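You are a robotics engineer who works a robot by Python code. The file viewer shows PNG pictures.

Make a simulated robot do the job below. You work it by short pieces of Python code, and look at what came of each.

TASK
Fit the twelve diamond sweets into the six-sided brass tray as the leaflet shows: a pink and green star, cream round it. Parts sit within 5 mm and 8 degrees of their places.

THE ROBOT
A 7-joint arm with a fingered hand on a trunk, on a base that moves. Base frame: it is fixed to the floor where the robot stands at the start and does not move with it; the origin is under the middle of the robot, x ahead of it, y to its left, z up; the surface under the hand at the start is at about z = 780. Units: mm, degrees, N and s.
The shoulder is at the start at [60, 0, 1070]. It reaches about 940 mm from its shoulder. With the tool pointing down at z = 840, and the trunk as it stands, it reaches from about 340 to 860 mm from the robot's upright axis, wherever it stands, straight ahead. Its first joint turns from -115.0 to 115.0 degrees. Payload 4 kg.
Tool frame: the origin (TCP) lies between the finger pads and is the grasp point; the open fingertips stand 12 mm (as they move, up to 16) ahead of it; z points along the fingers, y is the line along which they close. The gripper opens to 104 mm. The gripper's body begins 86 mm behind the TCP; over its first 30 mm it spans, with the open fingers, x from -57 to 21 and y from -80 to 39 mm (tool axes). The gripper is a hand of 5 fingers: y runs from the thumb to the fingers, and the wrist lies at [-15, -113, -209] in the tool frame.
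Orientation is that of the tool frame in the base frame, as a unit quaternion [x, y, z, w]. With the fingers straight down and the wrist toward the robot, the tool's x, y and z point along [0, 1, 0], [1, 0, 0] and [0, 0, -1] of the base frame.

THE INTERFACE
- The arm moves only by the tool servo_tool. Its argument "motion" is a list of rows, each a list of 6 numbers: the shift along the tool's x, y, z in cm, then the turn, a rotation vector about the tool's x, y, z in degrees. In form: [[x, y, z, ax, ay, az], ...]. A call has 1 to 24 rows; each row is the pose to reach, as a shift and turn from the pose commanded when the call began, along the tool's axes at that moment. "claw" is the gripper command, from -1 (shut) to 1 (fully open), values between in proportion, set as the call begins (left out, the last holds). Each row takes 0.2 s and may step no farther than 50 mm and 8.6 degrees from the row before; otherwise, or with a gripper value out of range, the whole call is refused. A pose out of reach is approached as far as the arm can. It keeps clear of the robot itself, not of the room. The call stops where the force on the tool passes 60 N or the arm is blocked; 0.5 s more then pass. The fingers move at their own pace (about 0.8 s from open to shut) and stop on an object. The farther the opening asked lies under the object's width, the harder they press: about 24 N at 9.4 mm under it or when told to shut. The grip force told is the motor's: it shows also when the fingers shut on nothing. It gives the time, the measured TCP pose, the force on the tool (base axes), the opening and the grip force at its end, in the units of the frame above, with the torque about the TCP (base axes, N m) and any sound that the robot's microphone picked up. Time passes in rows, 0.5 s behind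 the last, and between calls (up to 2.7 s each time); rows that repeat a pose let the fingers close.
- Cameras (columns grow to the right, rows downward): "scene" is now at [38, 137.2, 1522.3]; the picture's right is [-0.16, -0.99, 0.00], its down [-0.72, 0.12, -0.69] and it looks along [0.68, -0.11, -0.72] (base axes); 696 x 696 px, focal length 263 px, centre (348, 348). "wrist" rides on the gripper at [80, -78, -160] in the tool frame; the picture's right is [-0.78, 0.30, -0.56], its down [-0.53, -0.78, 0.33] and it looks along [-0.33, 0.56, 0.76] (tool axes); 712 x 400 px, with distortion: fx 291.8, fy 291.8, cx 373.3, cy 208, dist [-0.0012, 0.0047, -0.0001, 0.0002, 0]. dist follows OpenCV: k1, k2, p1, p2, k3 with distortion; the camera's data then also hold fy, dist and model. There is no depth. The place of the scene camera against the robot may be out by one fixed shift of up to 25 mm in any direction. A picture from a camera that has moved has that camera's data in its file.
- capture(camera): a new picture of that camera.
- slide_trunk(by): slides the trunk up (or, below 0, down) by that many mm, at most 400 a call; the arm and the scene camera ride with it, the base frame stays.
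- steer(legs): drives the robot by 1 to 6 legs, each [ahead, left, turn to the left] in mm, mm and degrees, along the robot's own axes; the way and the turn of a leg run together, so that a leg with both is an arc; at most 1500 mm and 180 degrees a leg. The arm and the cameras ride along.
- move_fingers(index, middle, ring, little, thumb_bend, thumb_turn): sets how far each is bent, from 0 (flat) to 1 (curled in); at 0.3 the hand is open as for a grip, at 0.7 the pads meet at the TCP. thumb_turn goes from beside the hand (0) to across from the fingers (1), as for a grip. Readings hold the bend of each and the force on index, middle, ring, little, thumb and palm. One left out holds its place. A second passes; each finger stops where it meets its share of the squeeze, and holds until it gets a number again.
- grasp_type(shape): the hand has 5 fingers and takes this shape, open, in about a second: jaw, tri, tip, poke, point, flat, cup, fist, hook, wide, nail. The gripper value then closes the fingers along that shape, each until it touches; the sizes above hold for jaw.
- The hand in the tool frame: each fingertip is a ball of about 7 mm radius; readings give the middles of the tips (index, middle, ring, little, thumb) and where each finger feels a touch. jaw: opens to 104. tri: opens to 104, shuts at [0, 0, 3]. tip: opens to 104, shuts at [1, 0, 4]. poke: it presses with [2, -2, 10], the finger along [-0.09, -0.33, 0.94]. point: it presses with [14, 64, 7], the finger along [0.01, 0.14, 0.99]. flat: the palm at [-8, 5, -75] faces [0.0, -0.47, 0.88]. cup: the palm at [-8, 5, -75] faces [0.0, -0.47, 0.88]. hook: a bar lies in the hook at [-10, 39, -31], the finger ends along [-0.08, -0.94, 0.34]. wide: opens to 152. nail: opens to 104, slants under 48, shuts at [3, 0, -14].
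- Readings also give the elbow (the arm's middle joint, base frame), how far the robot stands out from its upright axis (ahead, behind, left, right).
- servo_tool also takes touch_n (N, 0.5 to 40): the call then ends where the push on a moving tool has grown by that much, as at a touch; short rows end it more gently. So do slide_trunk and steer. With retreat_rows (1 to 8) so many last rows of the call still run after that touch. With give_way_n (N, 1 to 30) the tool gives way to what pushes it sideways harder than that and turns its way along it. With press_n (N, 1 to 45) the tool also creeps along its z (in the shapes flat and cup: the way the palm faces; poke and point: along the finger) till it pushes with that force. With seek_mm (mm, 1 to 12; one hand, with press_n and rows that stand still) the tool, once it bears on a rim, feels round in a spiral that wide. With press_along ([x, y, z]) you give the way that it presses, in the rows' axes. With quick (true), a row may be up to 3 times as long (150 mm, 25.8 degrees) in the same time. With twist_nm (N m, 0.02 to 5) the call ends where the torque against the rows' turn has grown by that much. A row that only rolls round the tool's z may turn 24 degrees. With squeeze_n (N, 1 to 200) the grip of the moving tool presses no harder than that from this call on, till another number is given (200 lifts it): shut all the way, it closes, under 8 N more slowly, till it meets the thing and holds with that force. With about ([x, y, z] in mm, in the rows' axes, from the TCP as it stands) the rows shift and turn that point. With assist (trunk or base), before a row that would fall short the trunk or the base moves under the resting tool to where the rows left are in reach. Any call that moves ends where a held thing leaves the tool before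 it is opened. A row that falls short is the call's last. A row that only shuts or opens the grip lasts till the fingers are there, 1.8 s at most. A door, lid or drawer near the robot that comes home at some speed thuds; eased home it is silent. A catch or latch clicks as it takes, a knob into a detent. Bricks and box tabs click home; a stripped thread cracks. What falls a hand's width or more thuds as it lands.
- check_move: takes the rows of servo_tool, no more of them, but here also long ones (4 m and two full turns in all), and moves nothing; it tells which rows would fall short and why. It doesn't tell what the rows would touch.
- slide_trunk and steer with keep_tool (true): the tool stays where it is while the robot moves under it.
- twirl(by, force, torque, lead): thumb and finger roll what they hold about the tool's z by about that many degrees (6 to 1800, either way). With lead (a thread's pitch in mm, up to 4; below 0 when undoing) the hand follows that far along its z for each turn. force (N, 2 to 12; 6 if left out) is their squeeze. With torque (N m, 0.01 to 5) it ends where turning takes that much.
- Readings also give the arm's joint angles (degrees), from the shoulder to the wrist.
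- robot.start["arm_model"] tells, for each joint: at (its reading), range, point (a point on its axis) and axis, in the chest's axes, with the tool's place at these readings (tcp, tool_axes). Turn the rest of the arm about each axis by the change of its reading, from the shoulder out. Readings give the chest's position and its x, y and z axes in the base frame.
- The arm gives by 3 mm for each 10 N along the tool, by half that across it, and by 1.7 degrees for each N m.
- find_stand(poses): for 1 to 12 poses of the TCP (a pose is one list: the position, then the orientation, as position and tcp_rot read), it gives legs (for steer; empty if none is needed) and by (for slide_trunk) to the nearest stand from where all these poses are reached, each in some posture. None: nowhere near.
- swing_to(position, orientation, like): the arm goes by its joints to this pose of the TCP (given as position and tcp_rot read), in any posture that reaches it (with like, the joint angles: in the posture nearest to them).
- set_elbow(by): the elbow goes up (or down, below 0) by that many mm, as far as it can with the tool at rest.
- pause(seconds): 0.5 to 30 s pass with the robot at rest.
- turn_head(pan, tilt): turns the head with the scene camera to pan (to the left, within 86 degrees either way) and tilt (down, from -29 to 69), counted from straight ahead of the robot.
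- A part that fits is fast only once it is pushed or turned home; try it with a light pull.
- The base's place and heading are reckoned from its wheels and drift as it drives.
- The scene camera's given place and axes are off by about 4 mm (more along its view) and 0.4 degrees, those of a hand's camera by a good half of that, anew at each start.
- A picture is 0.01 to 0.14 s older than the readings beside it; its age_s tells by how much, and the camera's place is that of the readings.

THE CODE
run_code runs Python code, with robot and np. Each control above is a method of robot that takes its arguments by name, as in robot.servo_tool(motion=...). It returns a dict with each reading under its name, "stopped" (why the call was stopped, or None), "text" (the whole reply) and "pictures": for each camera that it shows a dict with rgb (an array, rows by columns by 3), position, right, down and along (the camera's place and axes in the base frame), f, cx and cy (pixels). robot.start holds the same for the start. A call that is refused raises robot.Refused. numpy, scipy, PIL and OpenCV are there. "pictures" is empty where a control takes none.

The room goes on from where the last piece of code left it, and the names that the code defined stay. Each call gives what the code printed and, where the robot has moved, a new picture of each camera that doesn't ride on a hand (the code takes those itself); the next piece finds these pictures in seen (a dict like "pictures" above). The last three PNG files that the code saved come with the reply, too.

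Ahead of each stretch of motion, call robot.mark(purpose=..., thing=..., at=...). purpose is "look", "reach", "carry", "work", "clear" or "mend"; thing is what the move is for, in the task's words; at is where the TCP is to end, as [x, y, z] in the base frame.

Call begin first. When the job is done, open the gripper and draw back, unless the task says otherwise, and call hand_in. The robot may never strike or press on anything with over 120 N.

Request:
begin()

```text
The code runs in /workdir/runs/start0.
time_s: 0.0
position: [441.6, -186.6, 1104.9]
tcp_rot: [0.707, 0.707, 0.0, 0.0]
wrist_force: [0.3, 0.2, -0.4]
ft_torque: [0.03, 0.03, 0.02]
opening: 103.8
gripper_force: 0.1
shape: jaw
bend: [0.3, 0.3, 0.3, 0.3, 0.3, 0.97]
finger forces: [0.0, 0.0, 0.1, 0.0, 0.0, 0.1]
fingertips: [[5.5, 58.8, 2.8], [-11.5, 59.6, 3.6], [-28.0, 59.8, -0.2], [-42.3, 57.3, -19.3], [0.4, -59.3, 1.8]]
joint angles: [20.7, 0.3, -16.3, 107.3, 30.6, 45.7, -53.4]
elbow: [64.5, -0.4, 1418.4]
trunk travel left (down, up): [-650.0, 340.0]
robot x, y, heading: [0.6, -1.6, 0.0]
stands out: [518.0, 276.0, 276.0, 276.0]
chest position: [0.4, -0.8, 1070.6]
chest axes: [[1.0, 0.0, -0.0007], [0.0, 1.0, -0.0002], [0.0007, 0.0002, 1.0]]
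head pan, tilt: [-9.3, 46.4]
at 0 s; pictures: scene
```

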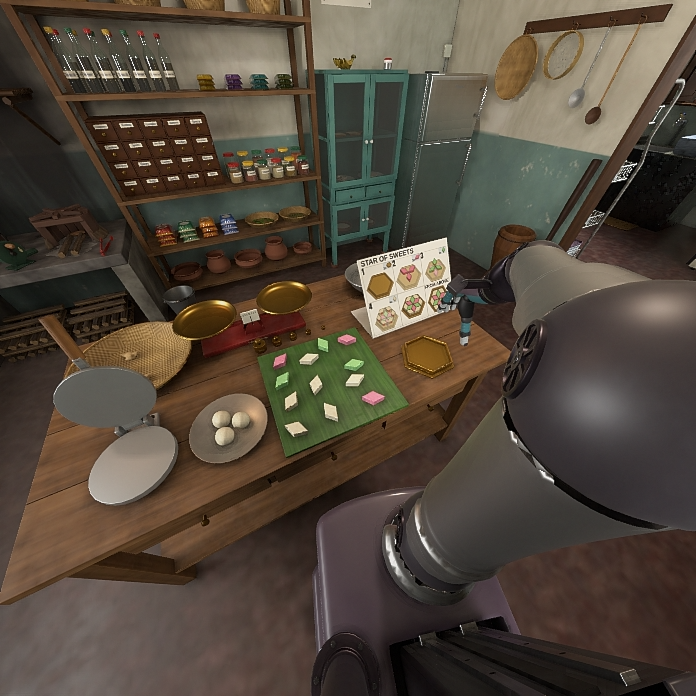

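```python
from PIL import Image
import cv2, json
print(robot.start.keys())
print({k:v for k,v in robot.start.items() if k not in ('pictures','text')})
sc=robot.start['pictures']['scene']
print({k:v for k,v in sc.items() if k!='rgb'})
def save(a,name,box=None,scale=1):
    im=Image.fromarray(a)
    if box: im=im.crop(box)
    if scale!=1: im=im.resize((int(im.width*scale),int(im.height*scale)),Image.BICUBIC)
    im.save(name)
save(sc['rgb'],'a.png',(340,225,480,345),7)
save(sc['rgb'],'b.png',(245,310,475,465),5)
w=robot.capture(camera='wrist')
print(w.keys())
wp=w['pictures']['wrist']
print({k:v for k,v in wp.items() if k!='rgb'})
save(wp['rgb'],'c.png',None,2)
```

```text
dict_keys(['stopped', 'text', 'time_s', 'position', 'tcp_rot', 'wrist_force', 'ft_torque', 'opening', 'gripper_force', 'shape', 'bend', 'finger forces', 'fingertips', 'joint angles', 'elbow', 'trunk travel left (down, up)', 'robot x, y, heading', 'stands out', 'chest position', 'chest axes', 'head pan, tilt', 'pictures', 'arm_model'])
{'stopped': None, 'time_s': 0.0, 'position': [441.6, -186.6, 1104.9], 'tcp_rot': [0.707, 0.707, 0.0, 0.0], 'wrist_force': [0.3, 0.2, -0.4], 'ft_torque': [0.03, 0.03, 0.02], 'opening': 103.8, 'gripper_force': 0.1, 'shape': 'jaw', 'bend': [0.3, 0.3, 0.3, 0.3, 0.3, 0.97], 'finger forces': [0.0, 0.0, 0.1, 0.0, 0.0, 0.1], 'fingertips': [[5.5, 58.8, 2.8], [-11.5, 59.6, 3.6], [-28.0, 59.8, -0.2], [-42.3, 57.3, -19.3], [0.4, -59.3, 1.8]], 'joint angles': [20.7, 0.3, -16.3, 107.3, 30.6, 45.7, -53.4], 'elbow': [64.5, -0.4, 1418.4], 'trunk travel left (down, up)': [-650.0, 340.0], 'robot x, y, heading': [0.6, -1.6, 0.0], 'stands out': [518.0, 276.0, 276.0, 276.0], 'chest position': [0.4, -0.8, 1070.6], 'chest axes': [[1.0, 0.0, -0.0007], [0.0, 1.0, -0.0002], [0.0007, 0.0002, 1.0]],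 'head pan, tilt': [-9.3, 46.4], 'arm_model': {'at': [20.75, 0.32, -16.28, 107.27, 30.56, 45.66, -53.45], 'range': [[-112.0, 112.0], [-18.0, 155.0], [-147.0, 147.0], [2.0, 152.0], [-164.0, 164.0], [-115.0, 115.0], [-172.0, 172.0]], 'point': [[59.4, -0.2, -99.8], [59.3, -0.2, 0.2], [59.8, -0.4, 105.2], [60.9, -1.0, 350.1], [146.1, -65.3, 316.4], [327.2, -202.0, 244.6], [369.4, -202.0, 188.7]], 'axis': [[0.0007, 0.0002, -1.0], [0.3543, 0.9351, 0.0004], [0.0045, -0.0022, 1.0], [0.6022, 0.7983, -0.001], [0.761, -0.5744, -0.3015], [0.6412, 0.5955, 0.4839], [0.6023, 0.0002, -0.7983]], 'slides': [False, False, False, False, False, False, False], 'tcp': [440.8, -187.0, 35.5], 'tool_axes': [[-0.0001, 1.0, 0.0002], [1.0, 0.0001, 0.0006], [0.0006, 0.0002, -1.0]]}}
{'position': array([  38. ,  137.2, 1522.3]), 'right': array([-1.617e-01, -9.868e-01,  3.000e-04]), 'down': array([-0.7154,  0.117 , -0.6889]), 'along': array([ 0.6798, -0.1116, -0.7249]), 'f': 263.3, 'cx': 348.0, 'cy': 348.0, 'age_s': 0.027}
dict_keys(['stopped', 'text', 'taken', 'pictures'])
{'position': array([ 365.2, -106.9, 1264.8]), 'right': array([ 0.2963, -0.776 ,  0.5567]), 'down': array([-0.7771, -0.5347, -0.3317]), 'along': array([ 0.5551, -0.3344, -0.7616]), 'f': 291.8, 'cx': 373.3, 'cy': 208.0, 'fy': 291.8, 'dist': array([-0.0012,  0.0047, -0.0001,  0.0002,  0.    ]), 'model': 'radial', 'age_s': 0.033}
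at 0 s; pictures: a.png, b.png, c.png
```

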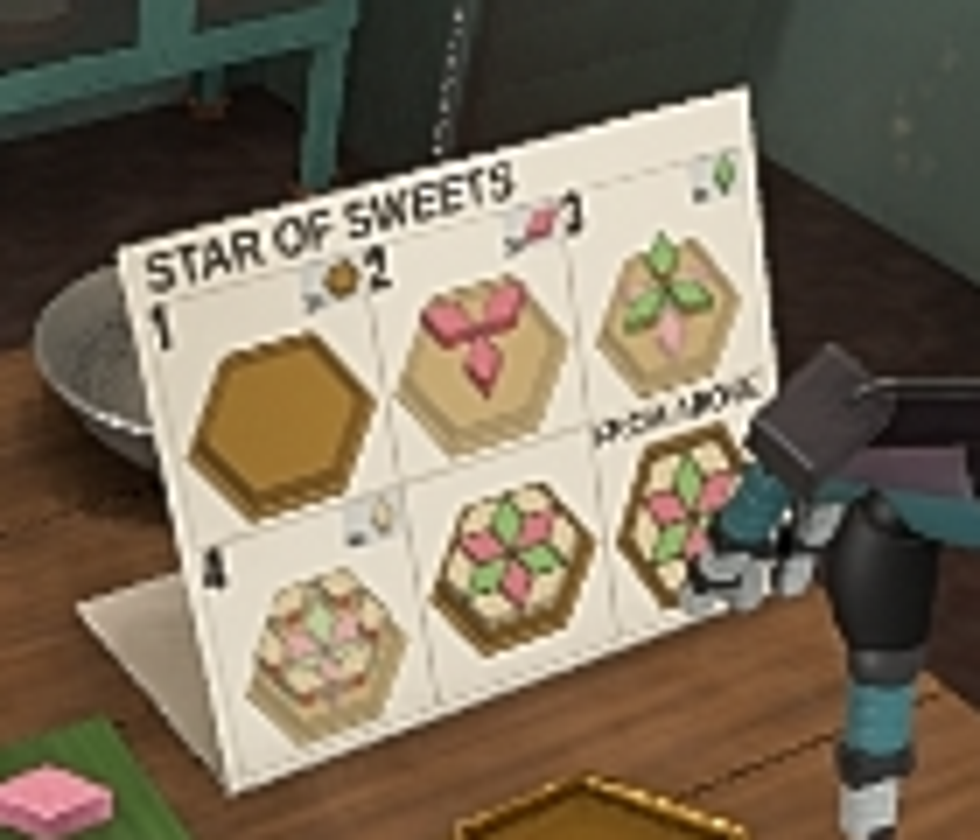

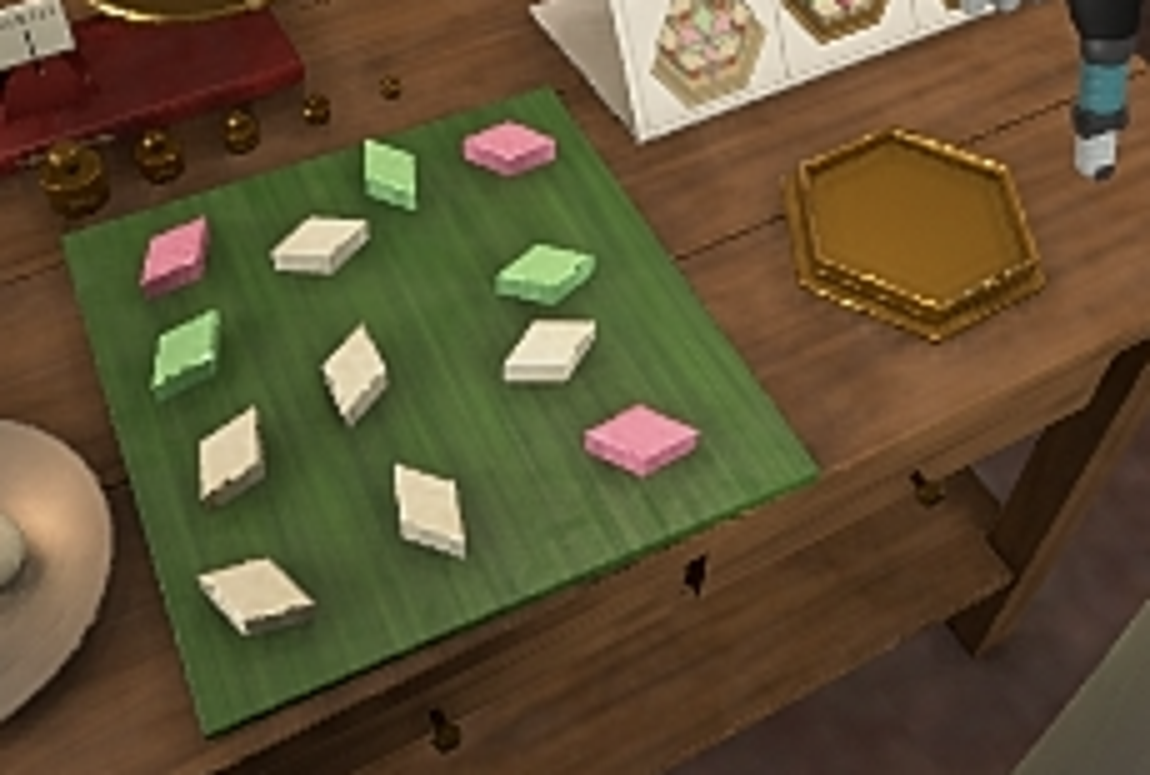

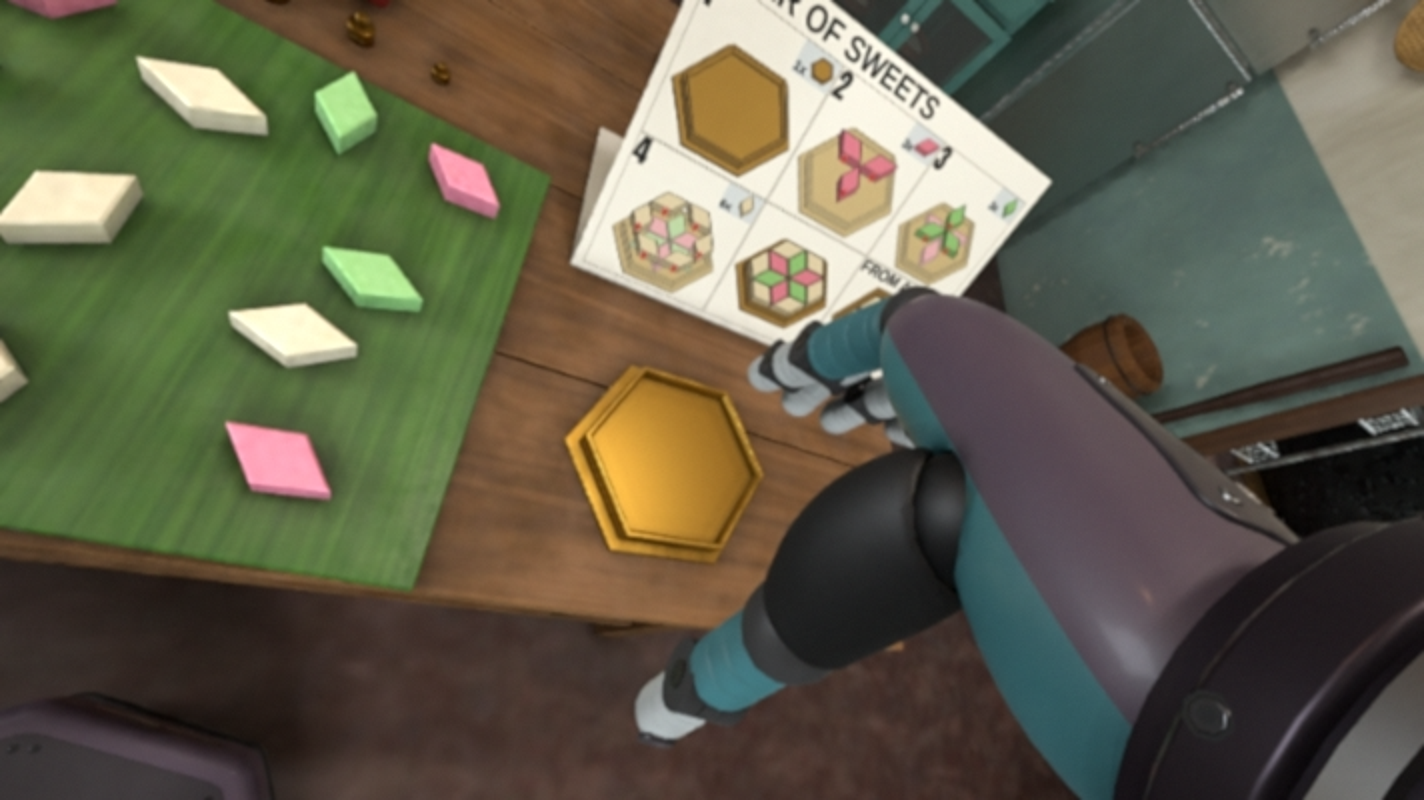

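```python
W0=wp; S0=sc
save(wp['rgb'],'a.png',(280,0,530,175),6)
save(wp['rgb'],'b.png',(270,170,400,295),8)
def proj(c,P):
    P=np.asarray(P,float); d=P-c['position']
    R=np.array([c['right'],c['down'],c['along']])
    q=d@R.T
    x=q[...,0]/q[...,2]; y=q[...,1]/q[...,2]
    if 'dist' in c:
        k1,k2,p1,p2,k3=c['dist']; r2=x*x+y*y
        f=1+k1*r2+k2*r2*r2+k3*r2**3
        x,y=x*f+2*p1*x*y+p2*(r2+2*x*x), y*f+p1*(r2+2*y*y)+2*p2*x*y
    return np.stack([c['f']*x+c['cx'],c.get('fy',c['f'])*y+c['cy']],-1)
def ray(c,uv):
    uv=np.asarray(uv,float)
    x=(uv[...,0]-c['cx'])/c['f']; y=(uv[...,1]-c['cy'])/c.get('fy',c['f'])
    if 'dist' in c:
        k1,k2,p1,p2,k3=c['dist']; x0,y0=x,y
        for i in range(6):
            r2=x*x+y*y; f=1+k1*r2+k2*r2*r2+k3*r2**3
            x,y=(x0-2*p1*x*y-p2*(r2+2*x*x))/f,(y0-p1*(r2+2*y*y)-2*p2*x*y)/f
    return x[...,None]*c['right']+y[...,None]*c['down']+c['along']
def onz(c,uv,z):
    d=ray(c,uv); t=(z-c['position'][2])/d[...,2]
    return c['position']+t[...,None]*d
def ortho(c,x0,x1,y0,y1,z,s=2):
    # picture: up = +x, left = +y
    xs=np.arange(x1,x0,-1/s); ys=np.arange(y1,y0,-1/s)
    X,Y=np.meshgrid(xs,ys,indexing='ij')
    uv=proj(c,np.stack([X,Y,np.full_like(X,z)],-1)).astype(np.float32)
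    return cv2.remap(c['rgb'],uv[...,0],uv[...,1],cv2.INTER_CUBIC)
def grid(im,x0,x1,y0,y1,s,step=50):
    im=im.copy()
    for x in range(int(np.ceil(x0/step)*step),int(x1),step):
        r=int(round((x1-x)*s)); cv2.line(im,(0,r),(12,r),(255,255,0),1); cv2.putText(im,str(x),(14,r+4),0,0.4,(255,255,0),1)
        for y in range(int(np.ceil(y0/step)*step),int(y1),step):
            c=int(round((y1-y)*s)); cv2.drawMarker(im,(c,r),(255,255,0),cv2.MARKER_CROSS,5,1)
    for y in range(int(np.ceil(y0/step)*step),int(y1),step):
        c=int(round((y1-y)*s)); cv2.line(im,(c,0),(c,12),(255,255,0),1); cv2.putText(im,str(y),(c-12,24),0,0.4,(255,255,0),1)
    return im
B=(300,850,-420,380)
a=grid(ortho(S0,*B,790,1.4),*B,1.4); b=grid(ortho(W0,*B,790,1.4),*B,1.4)
save(np.vstack([a,b]),'c.png')
```

```text
at 0 s; pictures: a.png, b.png, c.png
```

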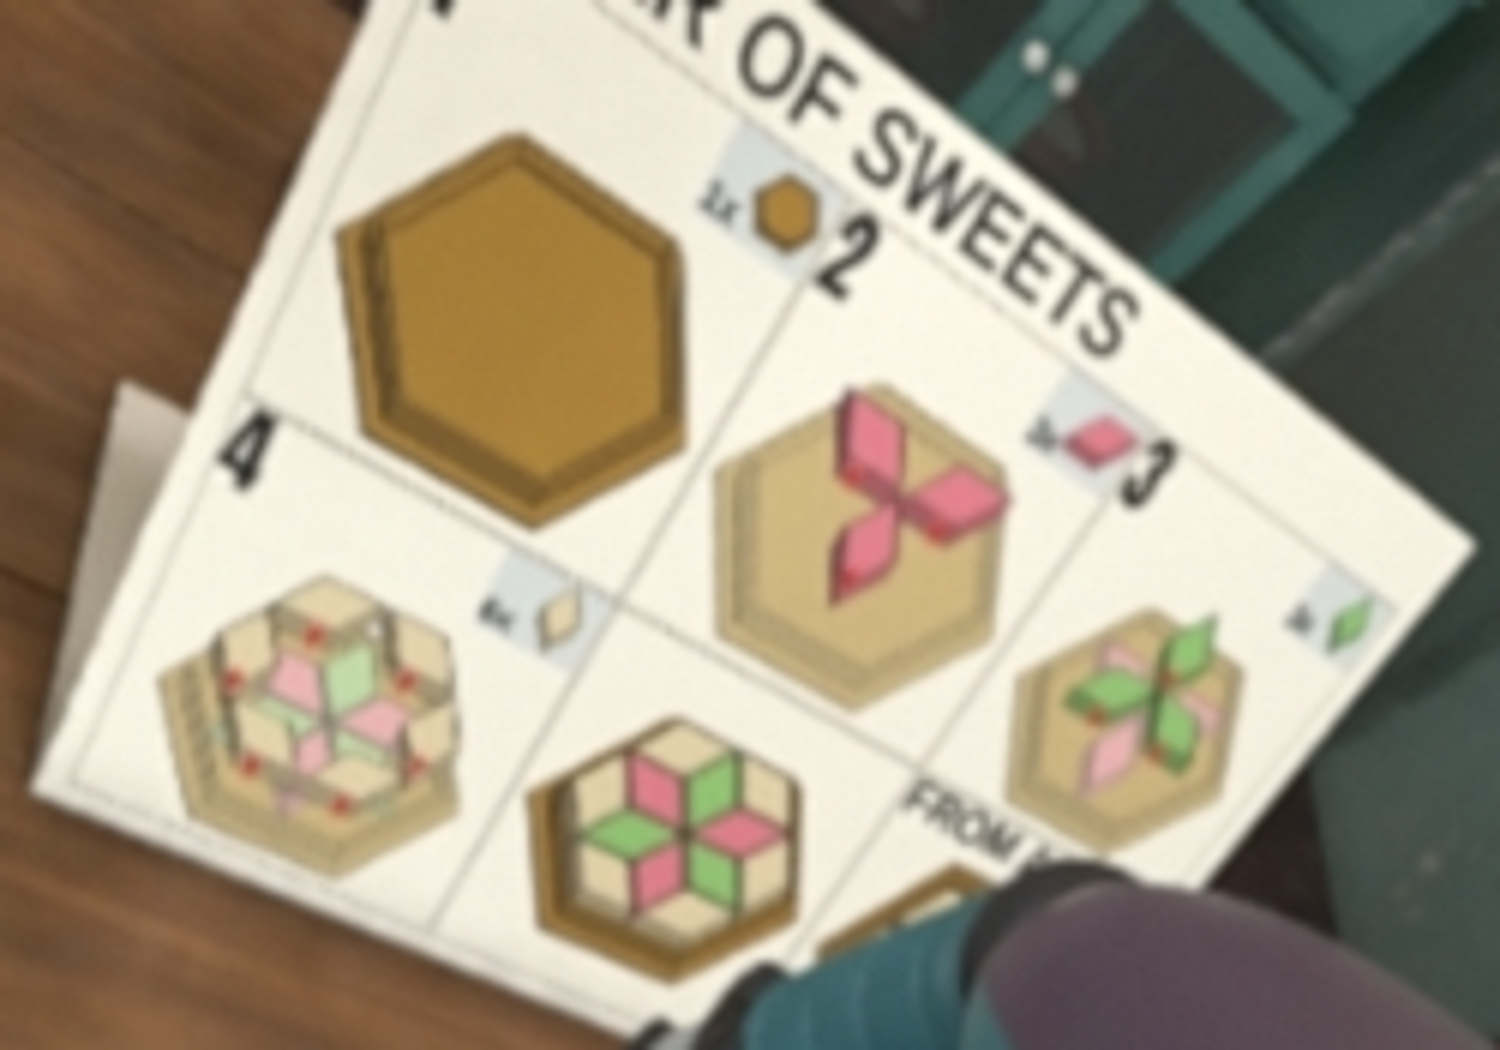

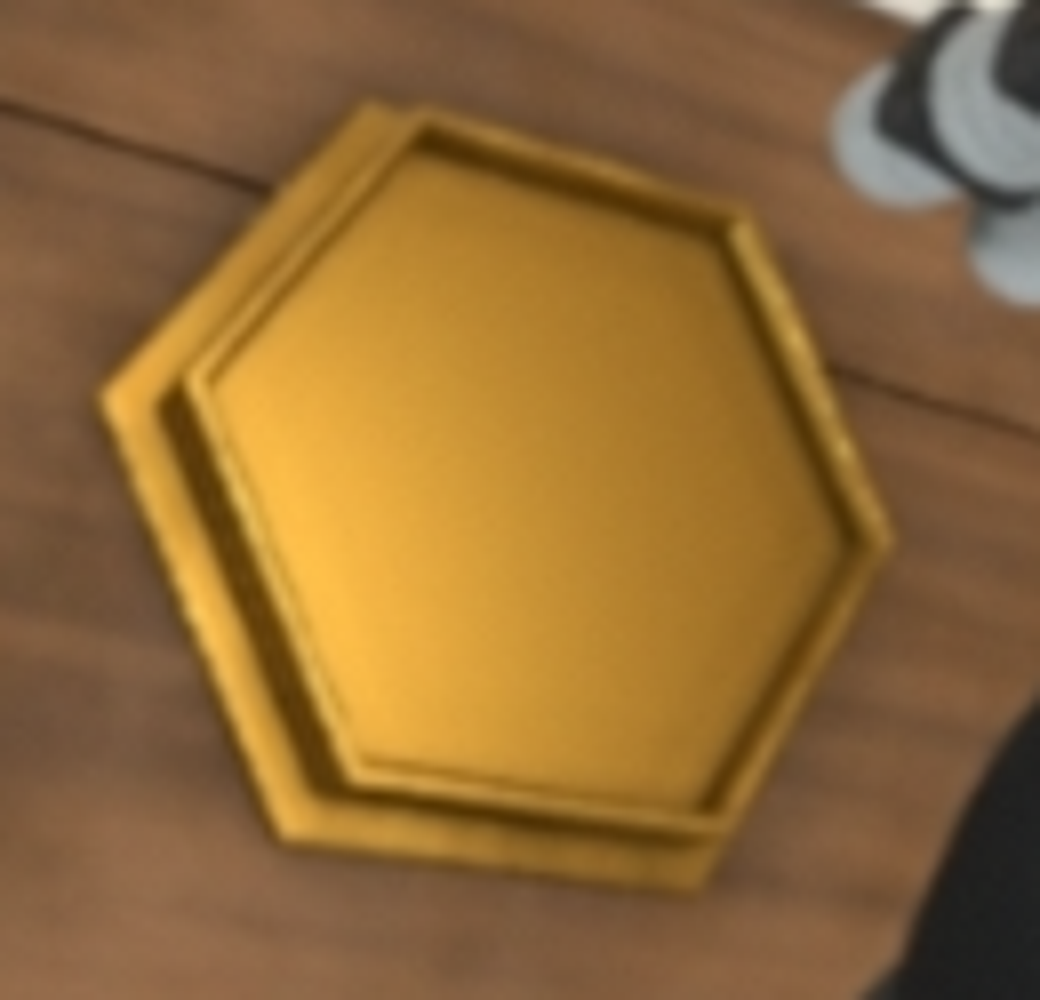

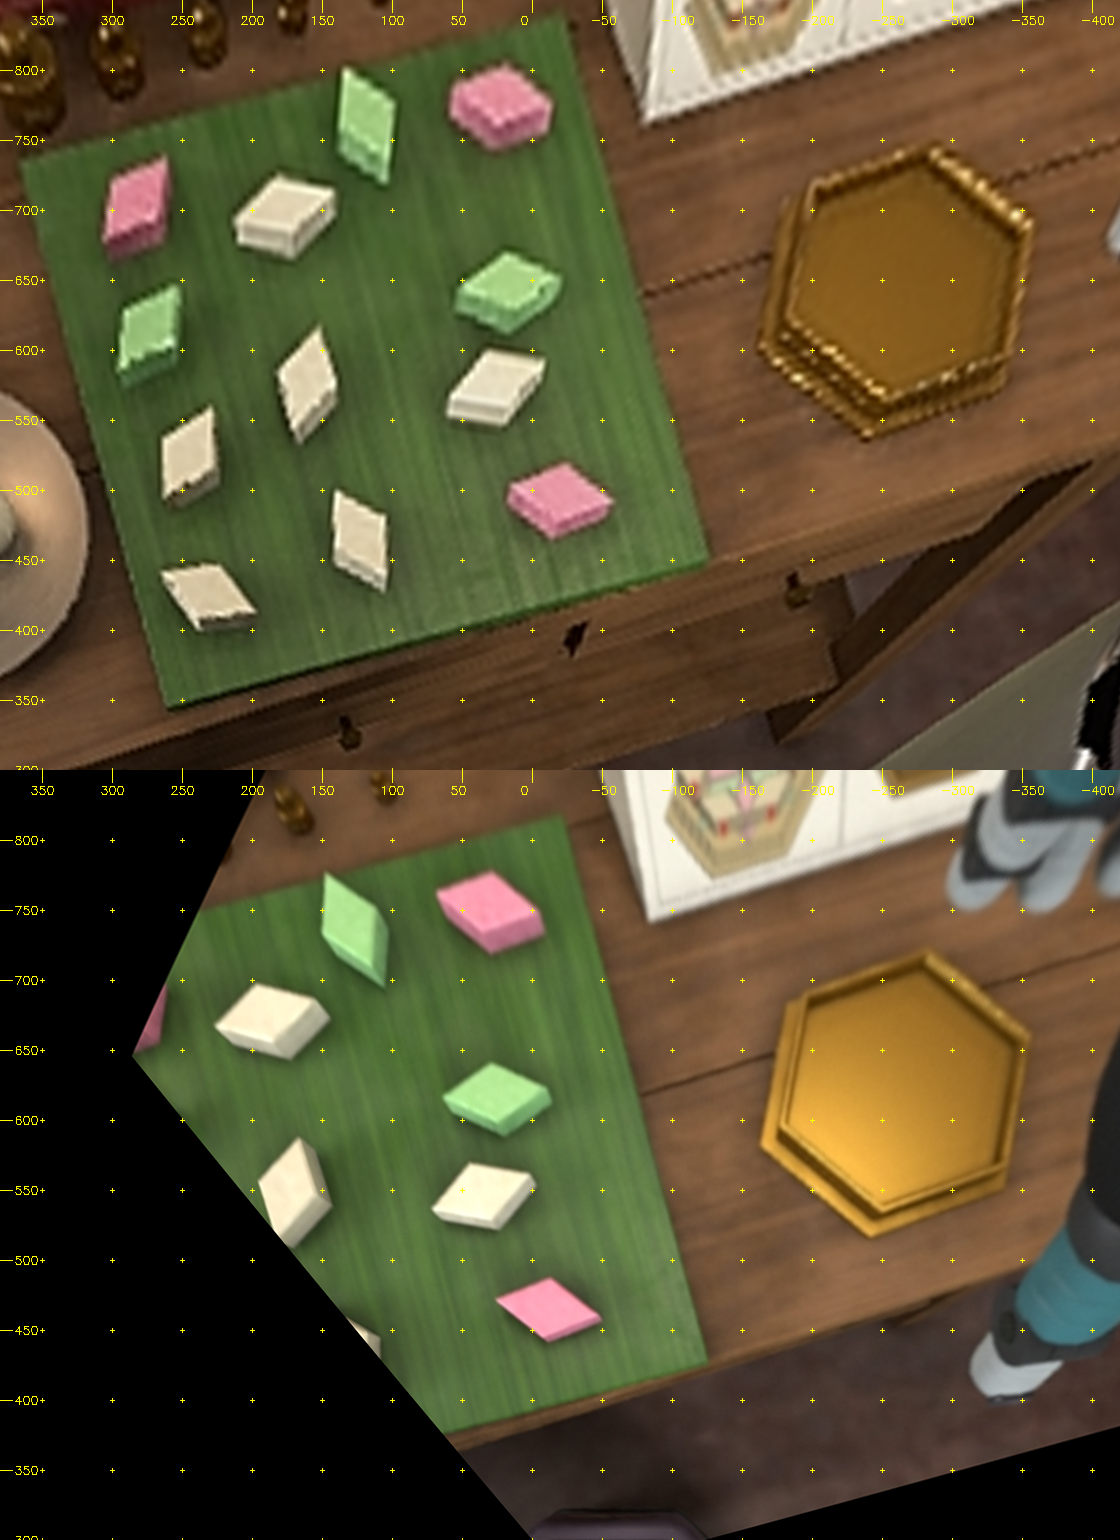

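```python
from scipy.spatial.transform import Rotation as Rot
from scipy.optimize import least_squares
from scipy.ndimage import map_coordinates, gaussian_filter
def rz(a):
    a=np.radians(a); return np.array([[np.cos(a),-np.sin(a),0],[np.sin(a),np.cos(a),0],[0,0,1]])
def rhomb(a,h):
    L=a*np.sqrt(3)/2; S=a/2
    t=np.array([[L,0,0],[0,S,0],[-L,0,0],[0,-S,0]],float)
    return np.vstack([t,t-[0,0,h]])   # origin: middle of top face
def prism_edges(V,cam,n=4,inner=True):
    # V: 2n x 3 (top ccw, bottom); returns visible edges (i,j,kind)
    C=cam['position']; up=V[0]-V[n]; up=up/np.linalg.norm(up)
    vis=[]
    for i in range(n):
        j=(i+1)%n; nn=np.cross(V[j]-V[i],up)
        m=(V[i]+V[j])/2
        vis.append(np.dot(nn/np.linalg.norm(nn),(C-m)/np.linalg.norm(C-m)))
    E=[]
    for i in range(n):
        j=(i+1)%n
        if vis[i]<=0: E.append((i,j,'top'))
        else:
            E.append((i+n,j+n,'bot'))
            if inner and vis[i]>0.2: E.append((i,j,'in'))
        if (vis[i]>0)!=(vis[i-1]>0): E.append((i,i+n,'vert'))
    return E
def prep(c,sig=0.6):
    if '_f' not in c:
        a=(c['rgb']/255.)**2.2
        a=c['rgb']/255.
        c['_f']=np.stack([gaussian_filter(a[...,k],sig) for k in range(3)],-1)
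    return c['_f']
def samp(c,uv):
    f=prep(c)
    return np.stack([map_coordinates(f[...,k],[uv[...,1],uv[...,0]],order=1,mode='nearest') for k in range(3)],-1)
def find_edge(c,p,n,R):
    ts=np.arange(-R-1,R+1.01,0.25)
    uv=p[:,None,:]+ts[None,:,None]*n[:,None,:]
    v=samp(c,uv)
    g=np.linalg.norm(v[:,4:]-v[:,:-4],axis=-1); tt=ts[2:-2]
    w=g*np.exp(-0.5*(tt/(R*0.9))**2)
    k=np.argmax(w,1); out=np.zeros(len(p)); st=np.zeros(len(p))
    for i in range(len(p)):
        kk=k[i]
        for _ in range(6):
            if kk+1<len(tt) and g[i,kk+1]>g[i,kk]: kk+=1
            elif kk>0 and g[i,kk-1]>g[i,kk]: kk-=1
        lo,hi=max(kk-4,0),min(kk+5,len(tt))
        ww=np.clip(g[i,lo:hi]-0.7*g[i,kk],0,None)+1e-9
        out[i]=(ww*tt[lo:hi]).sum()/ww.sum(); st[i]=g[i,kk] if 0<kk<len(tt)-1 else 0
    return out,st
def draw(c,segs,box,s,name=None,pts=None):
    x0,y0,x1,y1=box
    M=np.array([[s,0,-x0*s+ (s-1)/2],[0,s,-y0*s+(s-1)/2]],float)
    im=cv2.warpAffine(c['rgb'],M,(int((x1-x0)*s),int((y1-y0)*s)),flags=cv2.INTER_CUBIC)
    f=lambda q:tuple(int(round(v*16)) for v in (M[:,:2]@q+M[:,2]))
    for A,Bq in segs:
        cv2.line(im,f(proj(c,A)),f(proj(c,Bq)),(0,60,255),1,cv2.LINE_AA,4)
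    if pts is not None:
        for q in pts: cv2.circle(im,f(q),20,(255,0,0),-1,cv2.LINE_AA,4)
    if name: save(im,name)
    return im
# rough: top corners from the ortho maps
sw0={'P1':('pink',467,-12,-10+90),'P2':('pink',755,32,-10+90),'P3':('pink',683,283,-30),
     'G1':('green',618,25,90),'G2':('green',742,130,20),'G3':('green',590,275,-30),
     'C1':('cream',548,35,-75),'C2':('cream',675,190,-80),'C3':('cream',550,172,-10),
     'C4':('cream',440,125,25),'C5':('cream',500,247,-28),'C6':('cream',400,235,65)}
def sweetV(p,a,h,zt): return rhomb(a,h)@rz(p[2]).T+[p[0],p[1],zt]
segs=[]
for k,(col,x,y,t) in sw0.items():
    V=sweetV((x,y,t),42,15,795)
    segs+=[(V[i],V[j]) for i,j,_ in prism_edges(V,W0)]
draw(W0,segs,(0,0,280,280),4.5,'a.png');
```

```text
at 0 s; pictures: a.png
```

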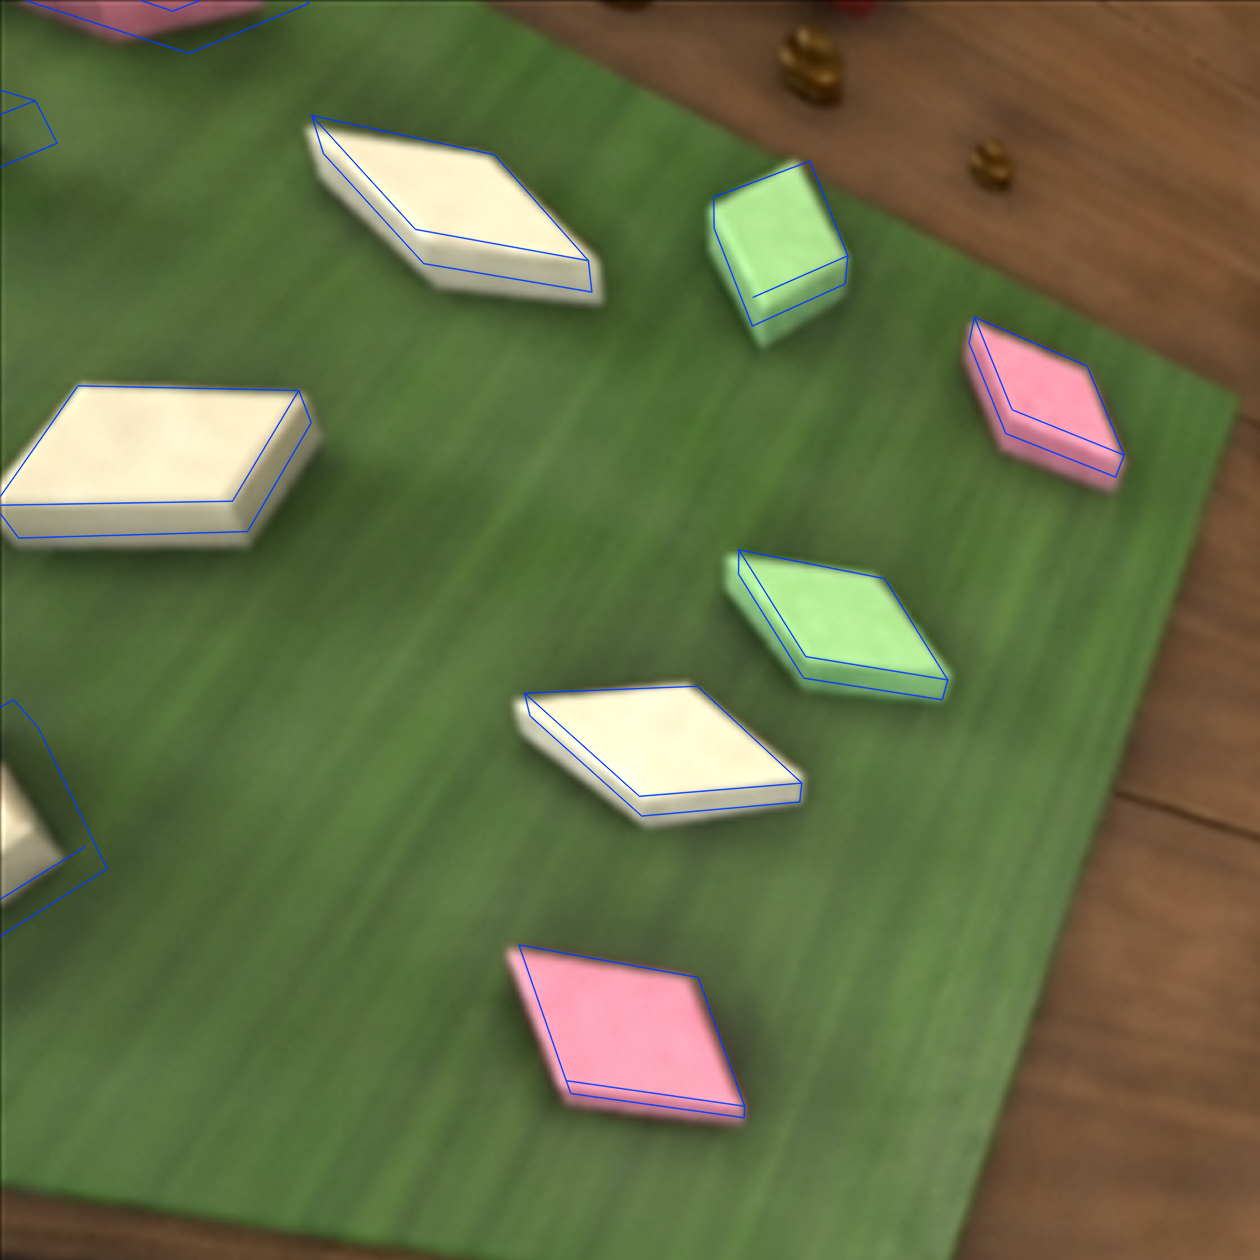

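```python
def adj(c,d):
    R=Rot.from_rotvec(np.radians(d[3:6])).as_matrix()
    o=dict(c); prep(c); o['_f']=c['_f']
    o['position']=c['position']+d[:3]
    for k in('right','down','along'): o[k]=R@c[k]
    return o
def collect(c,V,E,R,minst=0.03,step=1.5,margin=1.8):
    out=[]
    H,Wd=c['rgb'].shape[:2]
    for i,j,kind in E:
        A,Bq=proj(c,V[i]),proj(c,V[j]); L=np.linalg.norm(Bq-A)
        if L<2*margin+0.5: continue
        ts=np.linspace(margin/L,1-margin/L,max(2,int((L-2*margin)/step)))
        p=proj(c,V[i]+ts[:,None]*(V[j]-V[i]))
        d=(Bq-A)/L; n=np.tile([d[1],-d[0]],(len(ts),1))
        o,st=find_edge(c,p,n,R)
        ok=(st>minst)&(p[:,0]>3)&(p[:,0]<Wd-4)&(p[:,1]>3)&(p[:,1]<H-4)
        for t,q,nn in zip(ts[ok],(p+o[:,None]*n)[ok],n[ok]): out.append((i,j,t,q[0],q[1],nn[0],nn[1]))
    return np.array(out).reshape(-1,7)
def resid(c,V,ob):
    if len(ob)==0: return np.zeros(0)
    i=ob[:,0].astype(int); j=ob[:,1].astype(int)
    p=proj(c,V[i]+ob[:,2:3]*(V[j]-V[i]))
    return ((p-ob[:,3:5])*ob[:,5:7]).sum(1)
names=list(sw0)
x=np.concatenate([np.array([sw0[k][1:] for k in names],float).ravel(),[42.5,20,782],[-22,3,0,0,0,0]])
def unpack(x): return x[:36].reshape(12,3),x[36],x[37],x[38],x[39:45]
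for it,R in enumerate([4,3,3,2,2,1.5,1.5]):
    P,a,h,z,ds=unpack(x); obs=[]
    for ci,c in enumerate([W0,adj(S0,ds)]):
        for k in range(12):
            V=sweetV(P[k],a,h,z+h)
            obs.append((ci,k,collect(c,V,prism_edges(V,c,inner=False),R,minst=0.06,step=1.0,margin=1.5)))
    def f(x):
        P,a,h,z,ds=unpack(x); cs=[W0,adj(S0,ds)]
        r=[resid(cs[ci],sweetV(P[k],a,h,z+h),ob) for ci,k,ob in obs]
        return np.concatenate(r+[ds[:3]/15,ds[3:]/0.4*3,[(z-782)/1]])
    s=least_squares(f,x,loss='soft_l1',f_scale=0.3); x=s.x
    print(np.round(x[36:],2),np.median(abs(s.fun)))
P,a,h,z,ds=unpack(x)
for k,p in zip(names,P): print(k,np.round(p,1))
for c,box,sx,nm in[(W0,(0,0,280,280),4.5,'a.png'),(adj(S0,ds),(260,325,400,450),9,'b.png')]:
    segs=[]
    for p in P:
        V=sweetV(p,a,h,z+h); segs+=[(V[i],V[j]) for i,j,_ in prism_edges(V,c)]
    draw(c,segs,box,sx,nm)
```

```text
[ 4.2070e+01  1.9760e+01  7.8203e+02 -3.1040e+01  7.6900e+00  6.5700e+00
  1.0000e-02 -1.0000e-02 -8.0000e-02] 0.1667620553571572
[ 4.1900e+01  2.0440e+01  7.8203e+02 -3.1000e+01  7.7400e+00  7.1600e+00
  1.0000e-02  1.0000e-02 -1.0000e-01] 0.08151173214237911
[ 4.1860e+01  2.0500e+01  7.8203e+02 -3.1190e+01  7.6500e+00  7.7300e+00
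  2.0000e-02  2.0000e-02 -1.0000e-01] 0.07736814557053362
[ 4.1890e+01  2.0470e+01  7.8203e+02 -3.1110e+01  7.7700e+00  7.6700e+00
  3.0000e-02  2.0000e-02 -1.2000e-01] 0.07649169819426584
[ 4.1870e+01  2.0500e+01  7.8203e+02 -3.0970e+01  7.9200e+00  7.5500e+00
  2.0000e-02  2.0000e-02 -1.3000e-01] 0.07431505485175083
[ 4.1880e+01  2.0510e+01  7.8203e+02 -3.0830e+01  7.9500e+00  7.2200e+00
  2.0000e-02  1.0000e-02 -1.4000e-01] 0.07385261711464351
[ 4.1870e+01  2.0530e+01  7.8203e+02 -3.0830e+01  7.9400e+00  7.2300e+00
  2.0000e-02  1.0000e-02 -1.4000e-01] 0.07401720972946678
P1 [463.6 -12.5  81.6]
P2 [746.   28.7  80. ]
P3 [673.7 289.5 -38.1]
G1 [613.2  23.8  95.2]
G2 [733.  125.1  25.9]
G3 [599.  281.5 -34.9]
C1 [544.3  33.3 -70.2]
C2 [668.6 183.4 -74.7]
C3 [546.7 167.5 -12.6]
C4 [435.6 130.6  30.5]
C5 [506.3 253.8 -27.4]
C6 [399.5 243.5  77.1]
at 0 s; pictures: a.png, b.png
```

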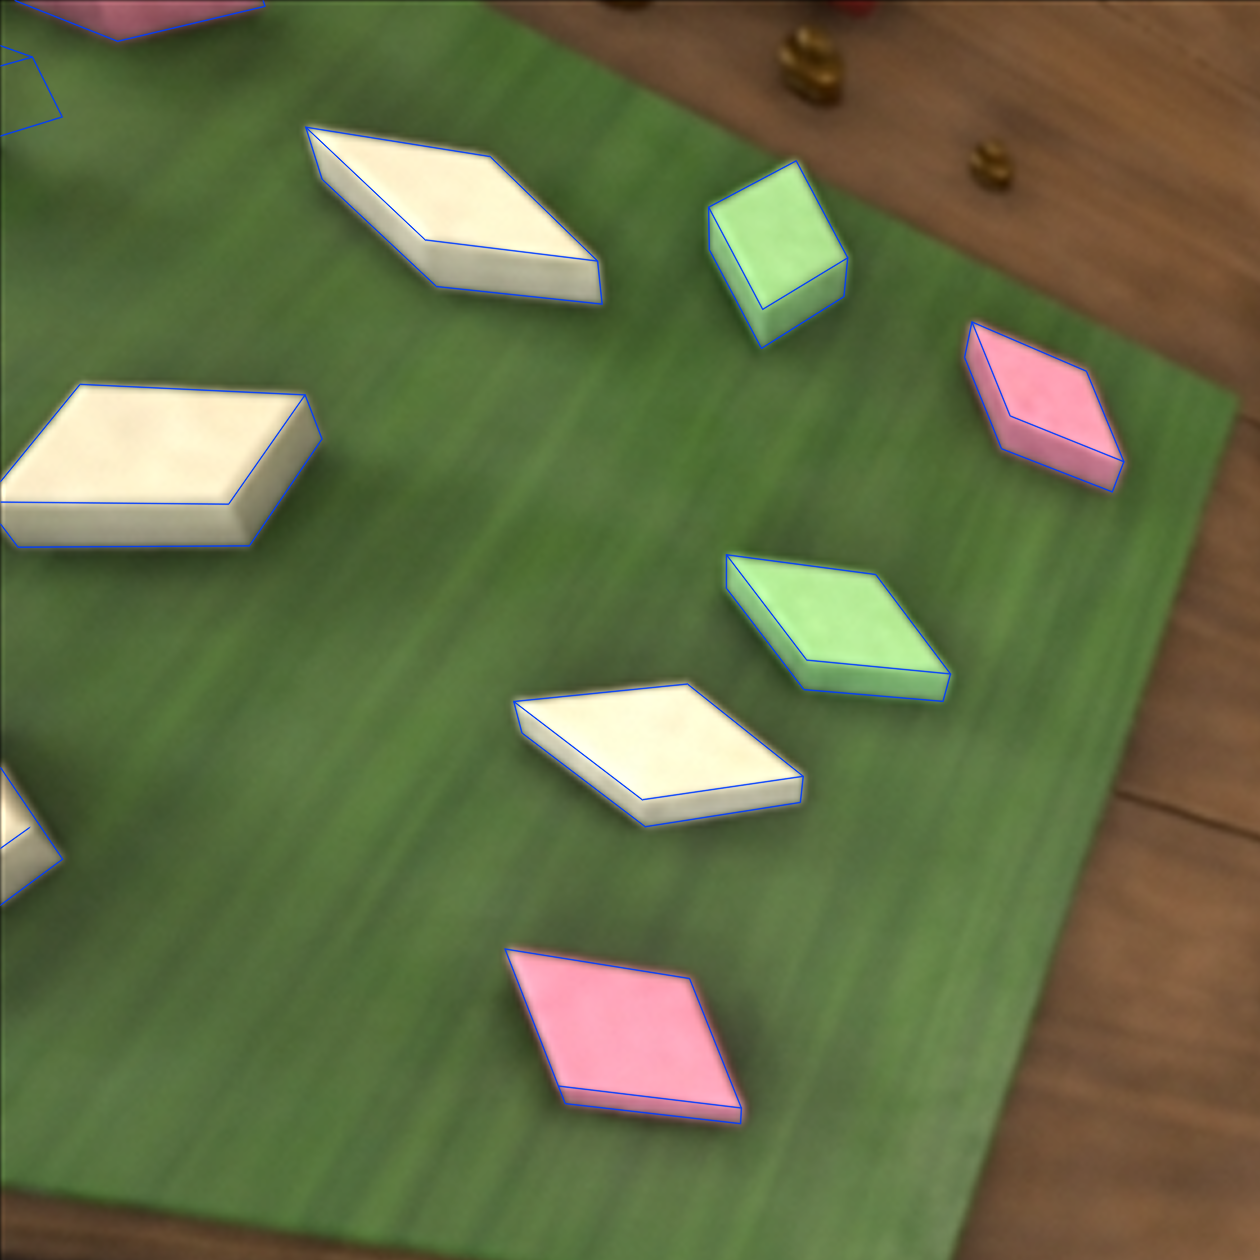

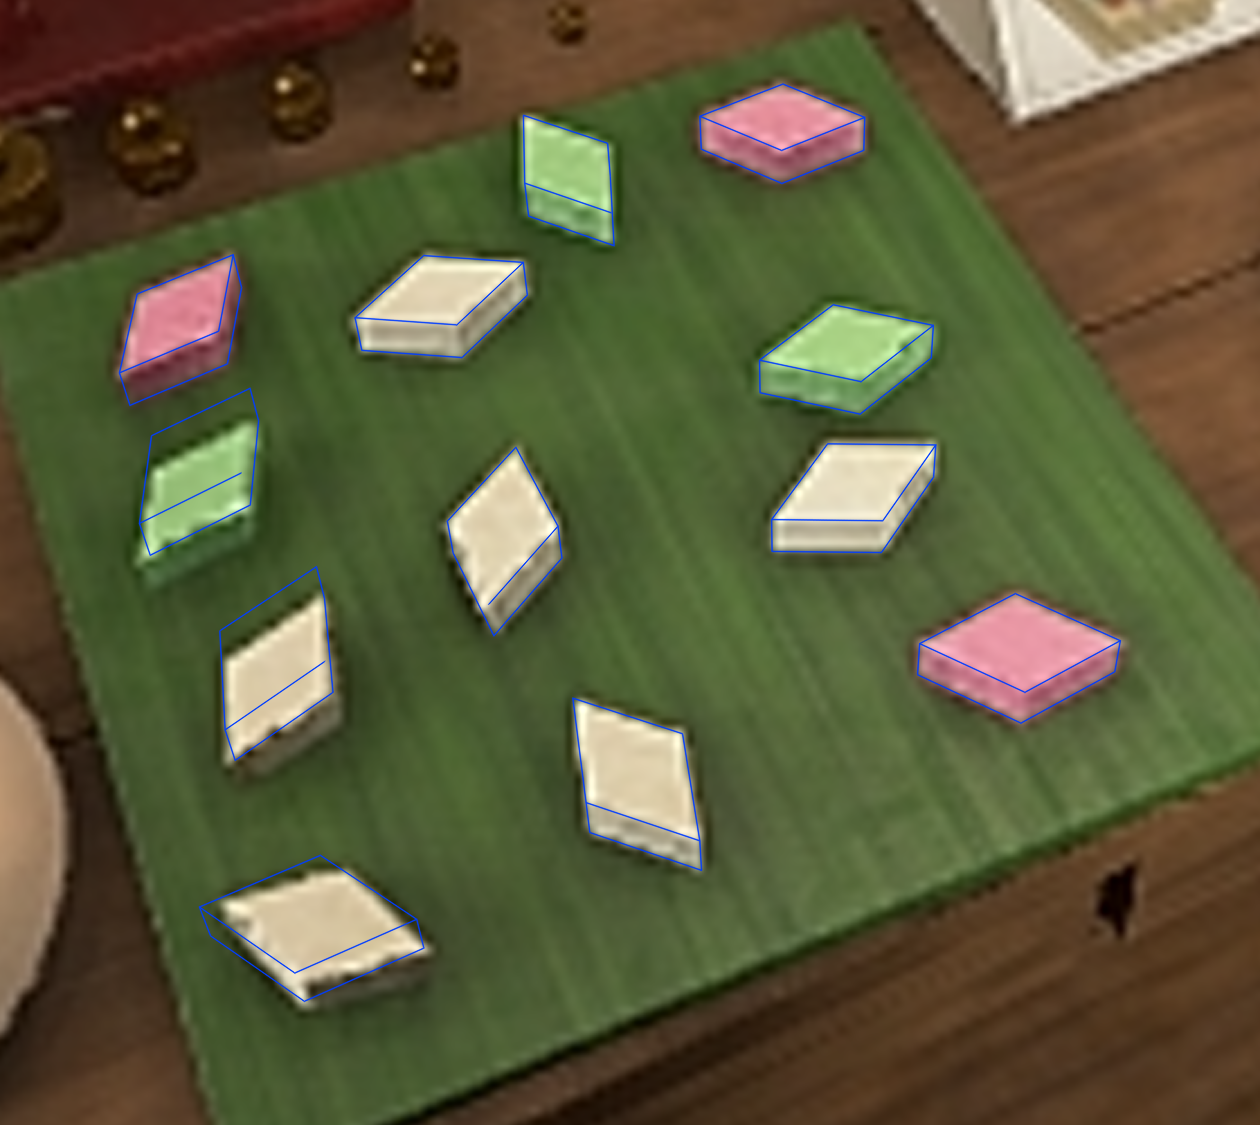

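```python
SW={k:np.array(p) for k,p in zip(names,P)}
SW['G3']=np.array([587,279,-33.]); SW['C5']=np.array([496,252,-25.]); SW['C6']=np.array([395,239,65.])
DS=ds.copy()
def hexa(cx,cy,th,ap,z):
    # th: direction of a side's normal ; corners at th+30+60k
    an=np.radians(th+30+60*np.arange(6)); r=ap/np.cos(np.pi/6)
    return np.stack([cx+r*np.cos(an),cy+r*np.sin(an),np.full(6,z)],1)
def trayV(t):
    cx,cy,th,ai,ao,ab,zf,zt=t
    return np.vstack([hexa(cx,cy,th,ai,zt),hexa(cx,cy,th,ai,zf),hexa(cx,cy,th,ao,zt),hexa(cx,cy,th,ao,zf),hexa(cx,cy,th,ab,zf)])
def tray_edges(V,c):
    E=[];C=c['position']; ctr=V[:6].mean(0)
    for i in range(6):
        j=(i+1)%6; m=(V[i]+V[j])/2; n=(m-ctr)/np.linalg.norm(m-ctr)
        out=np.dot(n,(C-m)/np.linalg.norm(C-m))
        E.append((i,j,'it')); E.append((12+i,12+j,'ot'))
        if out<-0.1: E.append((6+i,6+j,'if'))
        if out>0.1: E.append((18+i,18+j,'of'))
        if out>-0.15: E.append((24+i,24+j,'b'))
    return E
# corners read from the enlarged picture
def px(u,v): return [270+(u+0.5)/8-0.5,170+(v+0.5)/8-0.5]
it=np.array([px(428,122),px(727,228),px(868,540),px(718,812),px(362,762),px(212,385)])
fl=np.array([px(420,152),px(710,238),px(843,547),px(697,805)])
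bs=np.array([px(372,100),px(100,400),px(282,840),px(705,890)])
ot=np.array([px(420,106),px(745,212),px(893,540),px(728,832),px(350,783),px(186,374)])
def f(t):
    V=trayV(t); r=[]
    for pts,VV in[(it,V[:6]),(fl,V[6:12]),(ot,V[12:18]),(bs,V[24:])]:
        q=proj(W0,VV)
        for p in pts: r+=list(q[np.argmin(np.linalg.norm(q-p,axis=1))]-p)
    return np.array(r+[(t[6]-783)*5])
s=least_squares(f,[620,-255,22,76,80,88,783,795]); T=s.x; print(T.round(2),s.fun.round(1))
V=trayV(T)
draw(W0,[(V[i],V[j]) for i,j,_ in tray_edges(V,W0)],(275,175,390,290),10,'a.png')
c=adj(S0,DS)
draw(c,[(V[i],V[j]) for i,j,_ in tray_edges(V,c)],(395,328,462,385),14,'b.png');
```

```text
[ 624.36 -263.61   19.97   75.84   81.14   91.52  783.    797.24] [-0.3  1.3  1.1 -0.4  0.5 -0.6 -0.3 -0.2  0.5 -0.5 -0.  -0.1 -2.4  0.4
 -0.4  0.8 -0.2  0.3 -1.5  1.9 -0.5  0.4  0.1 -0.3 -0.1 -0.  -0.2  0.4
  0.  -0.3 -0.2  0.5  0.1 -1.5  1.1 -1.8  1.3 -0.4  1.3  0.2 -0. ]
at 0 s; pictures: a.png, b.png
```

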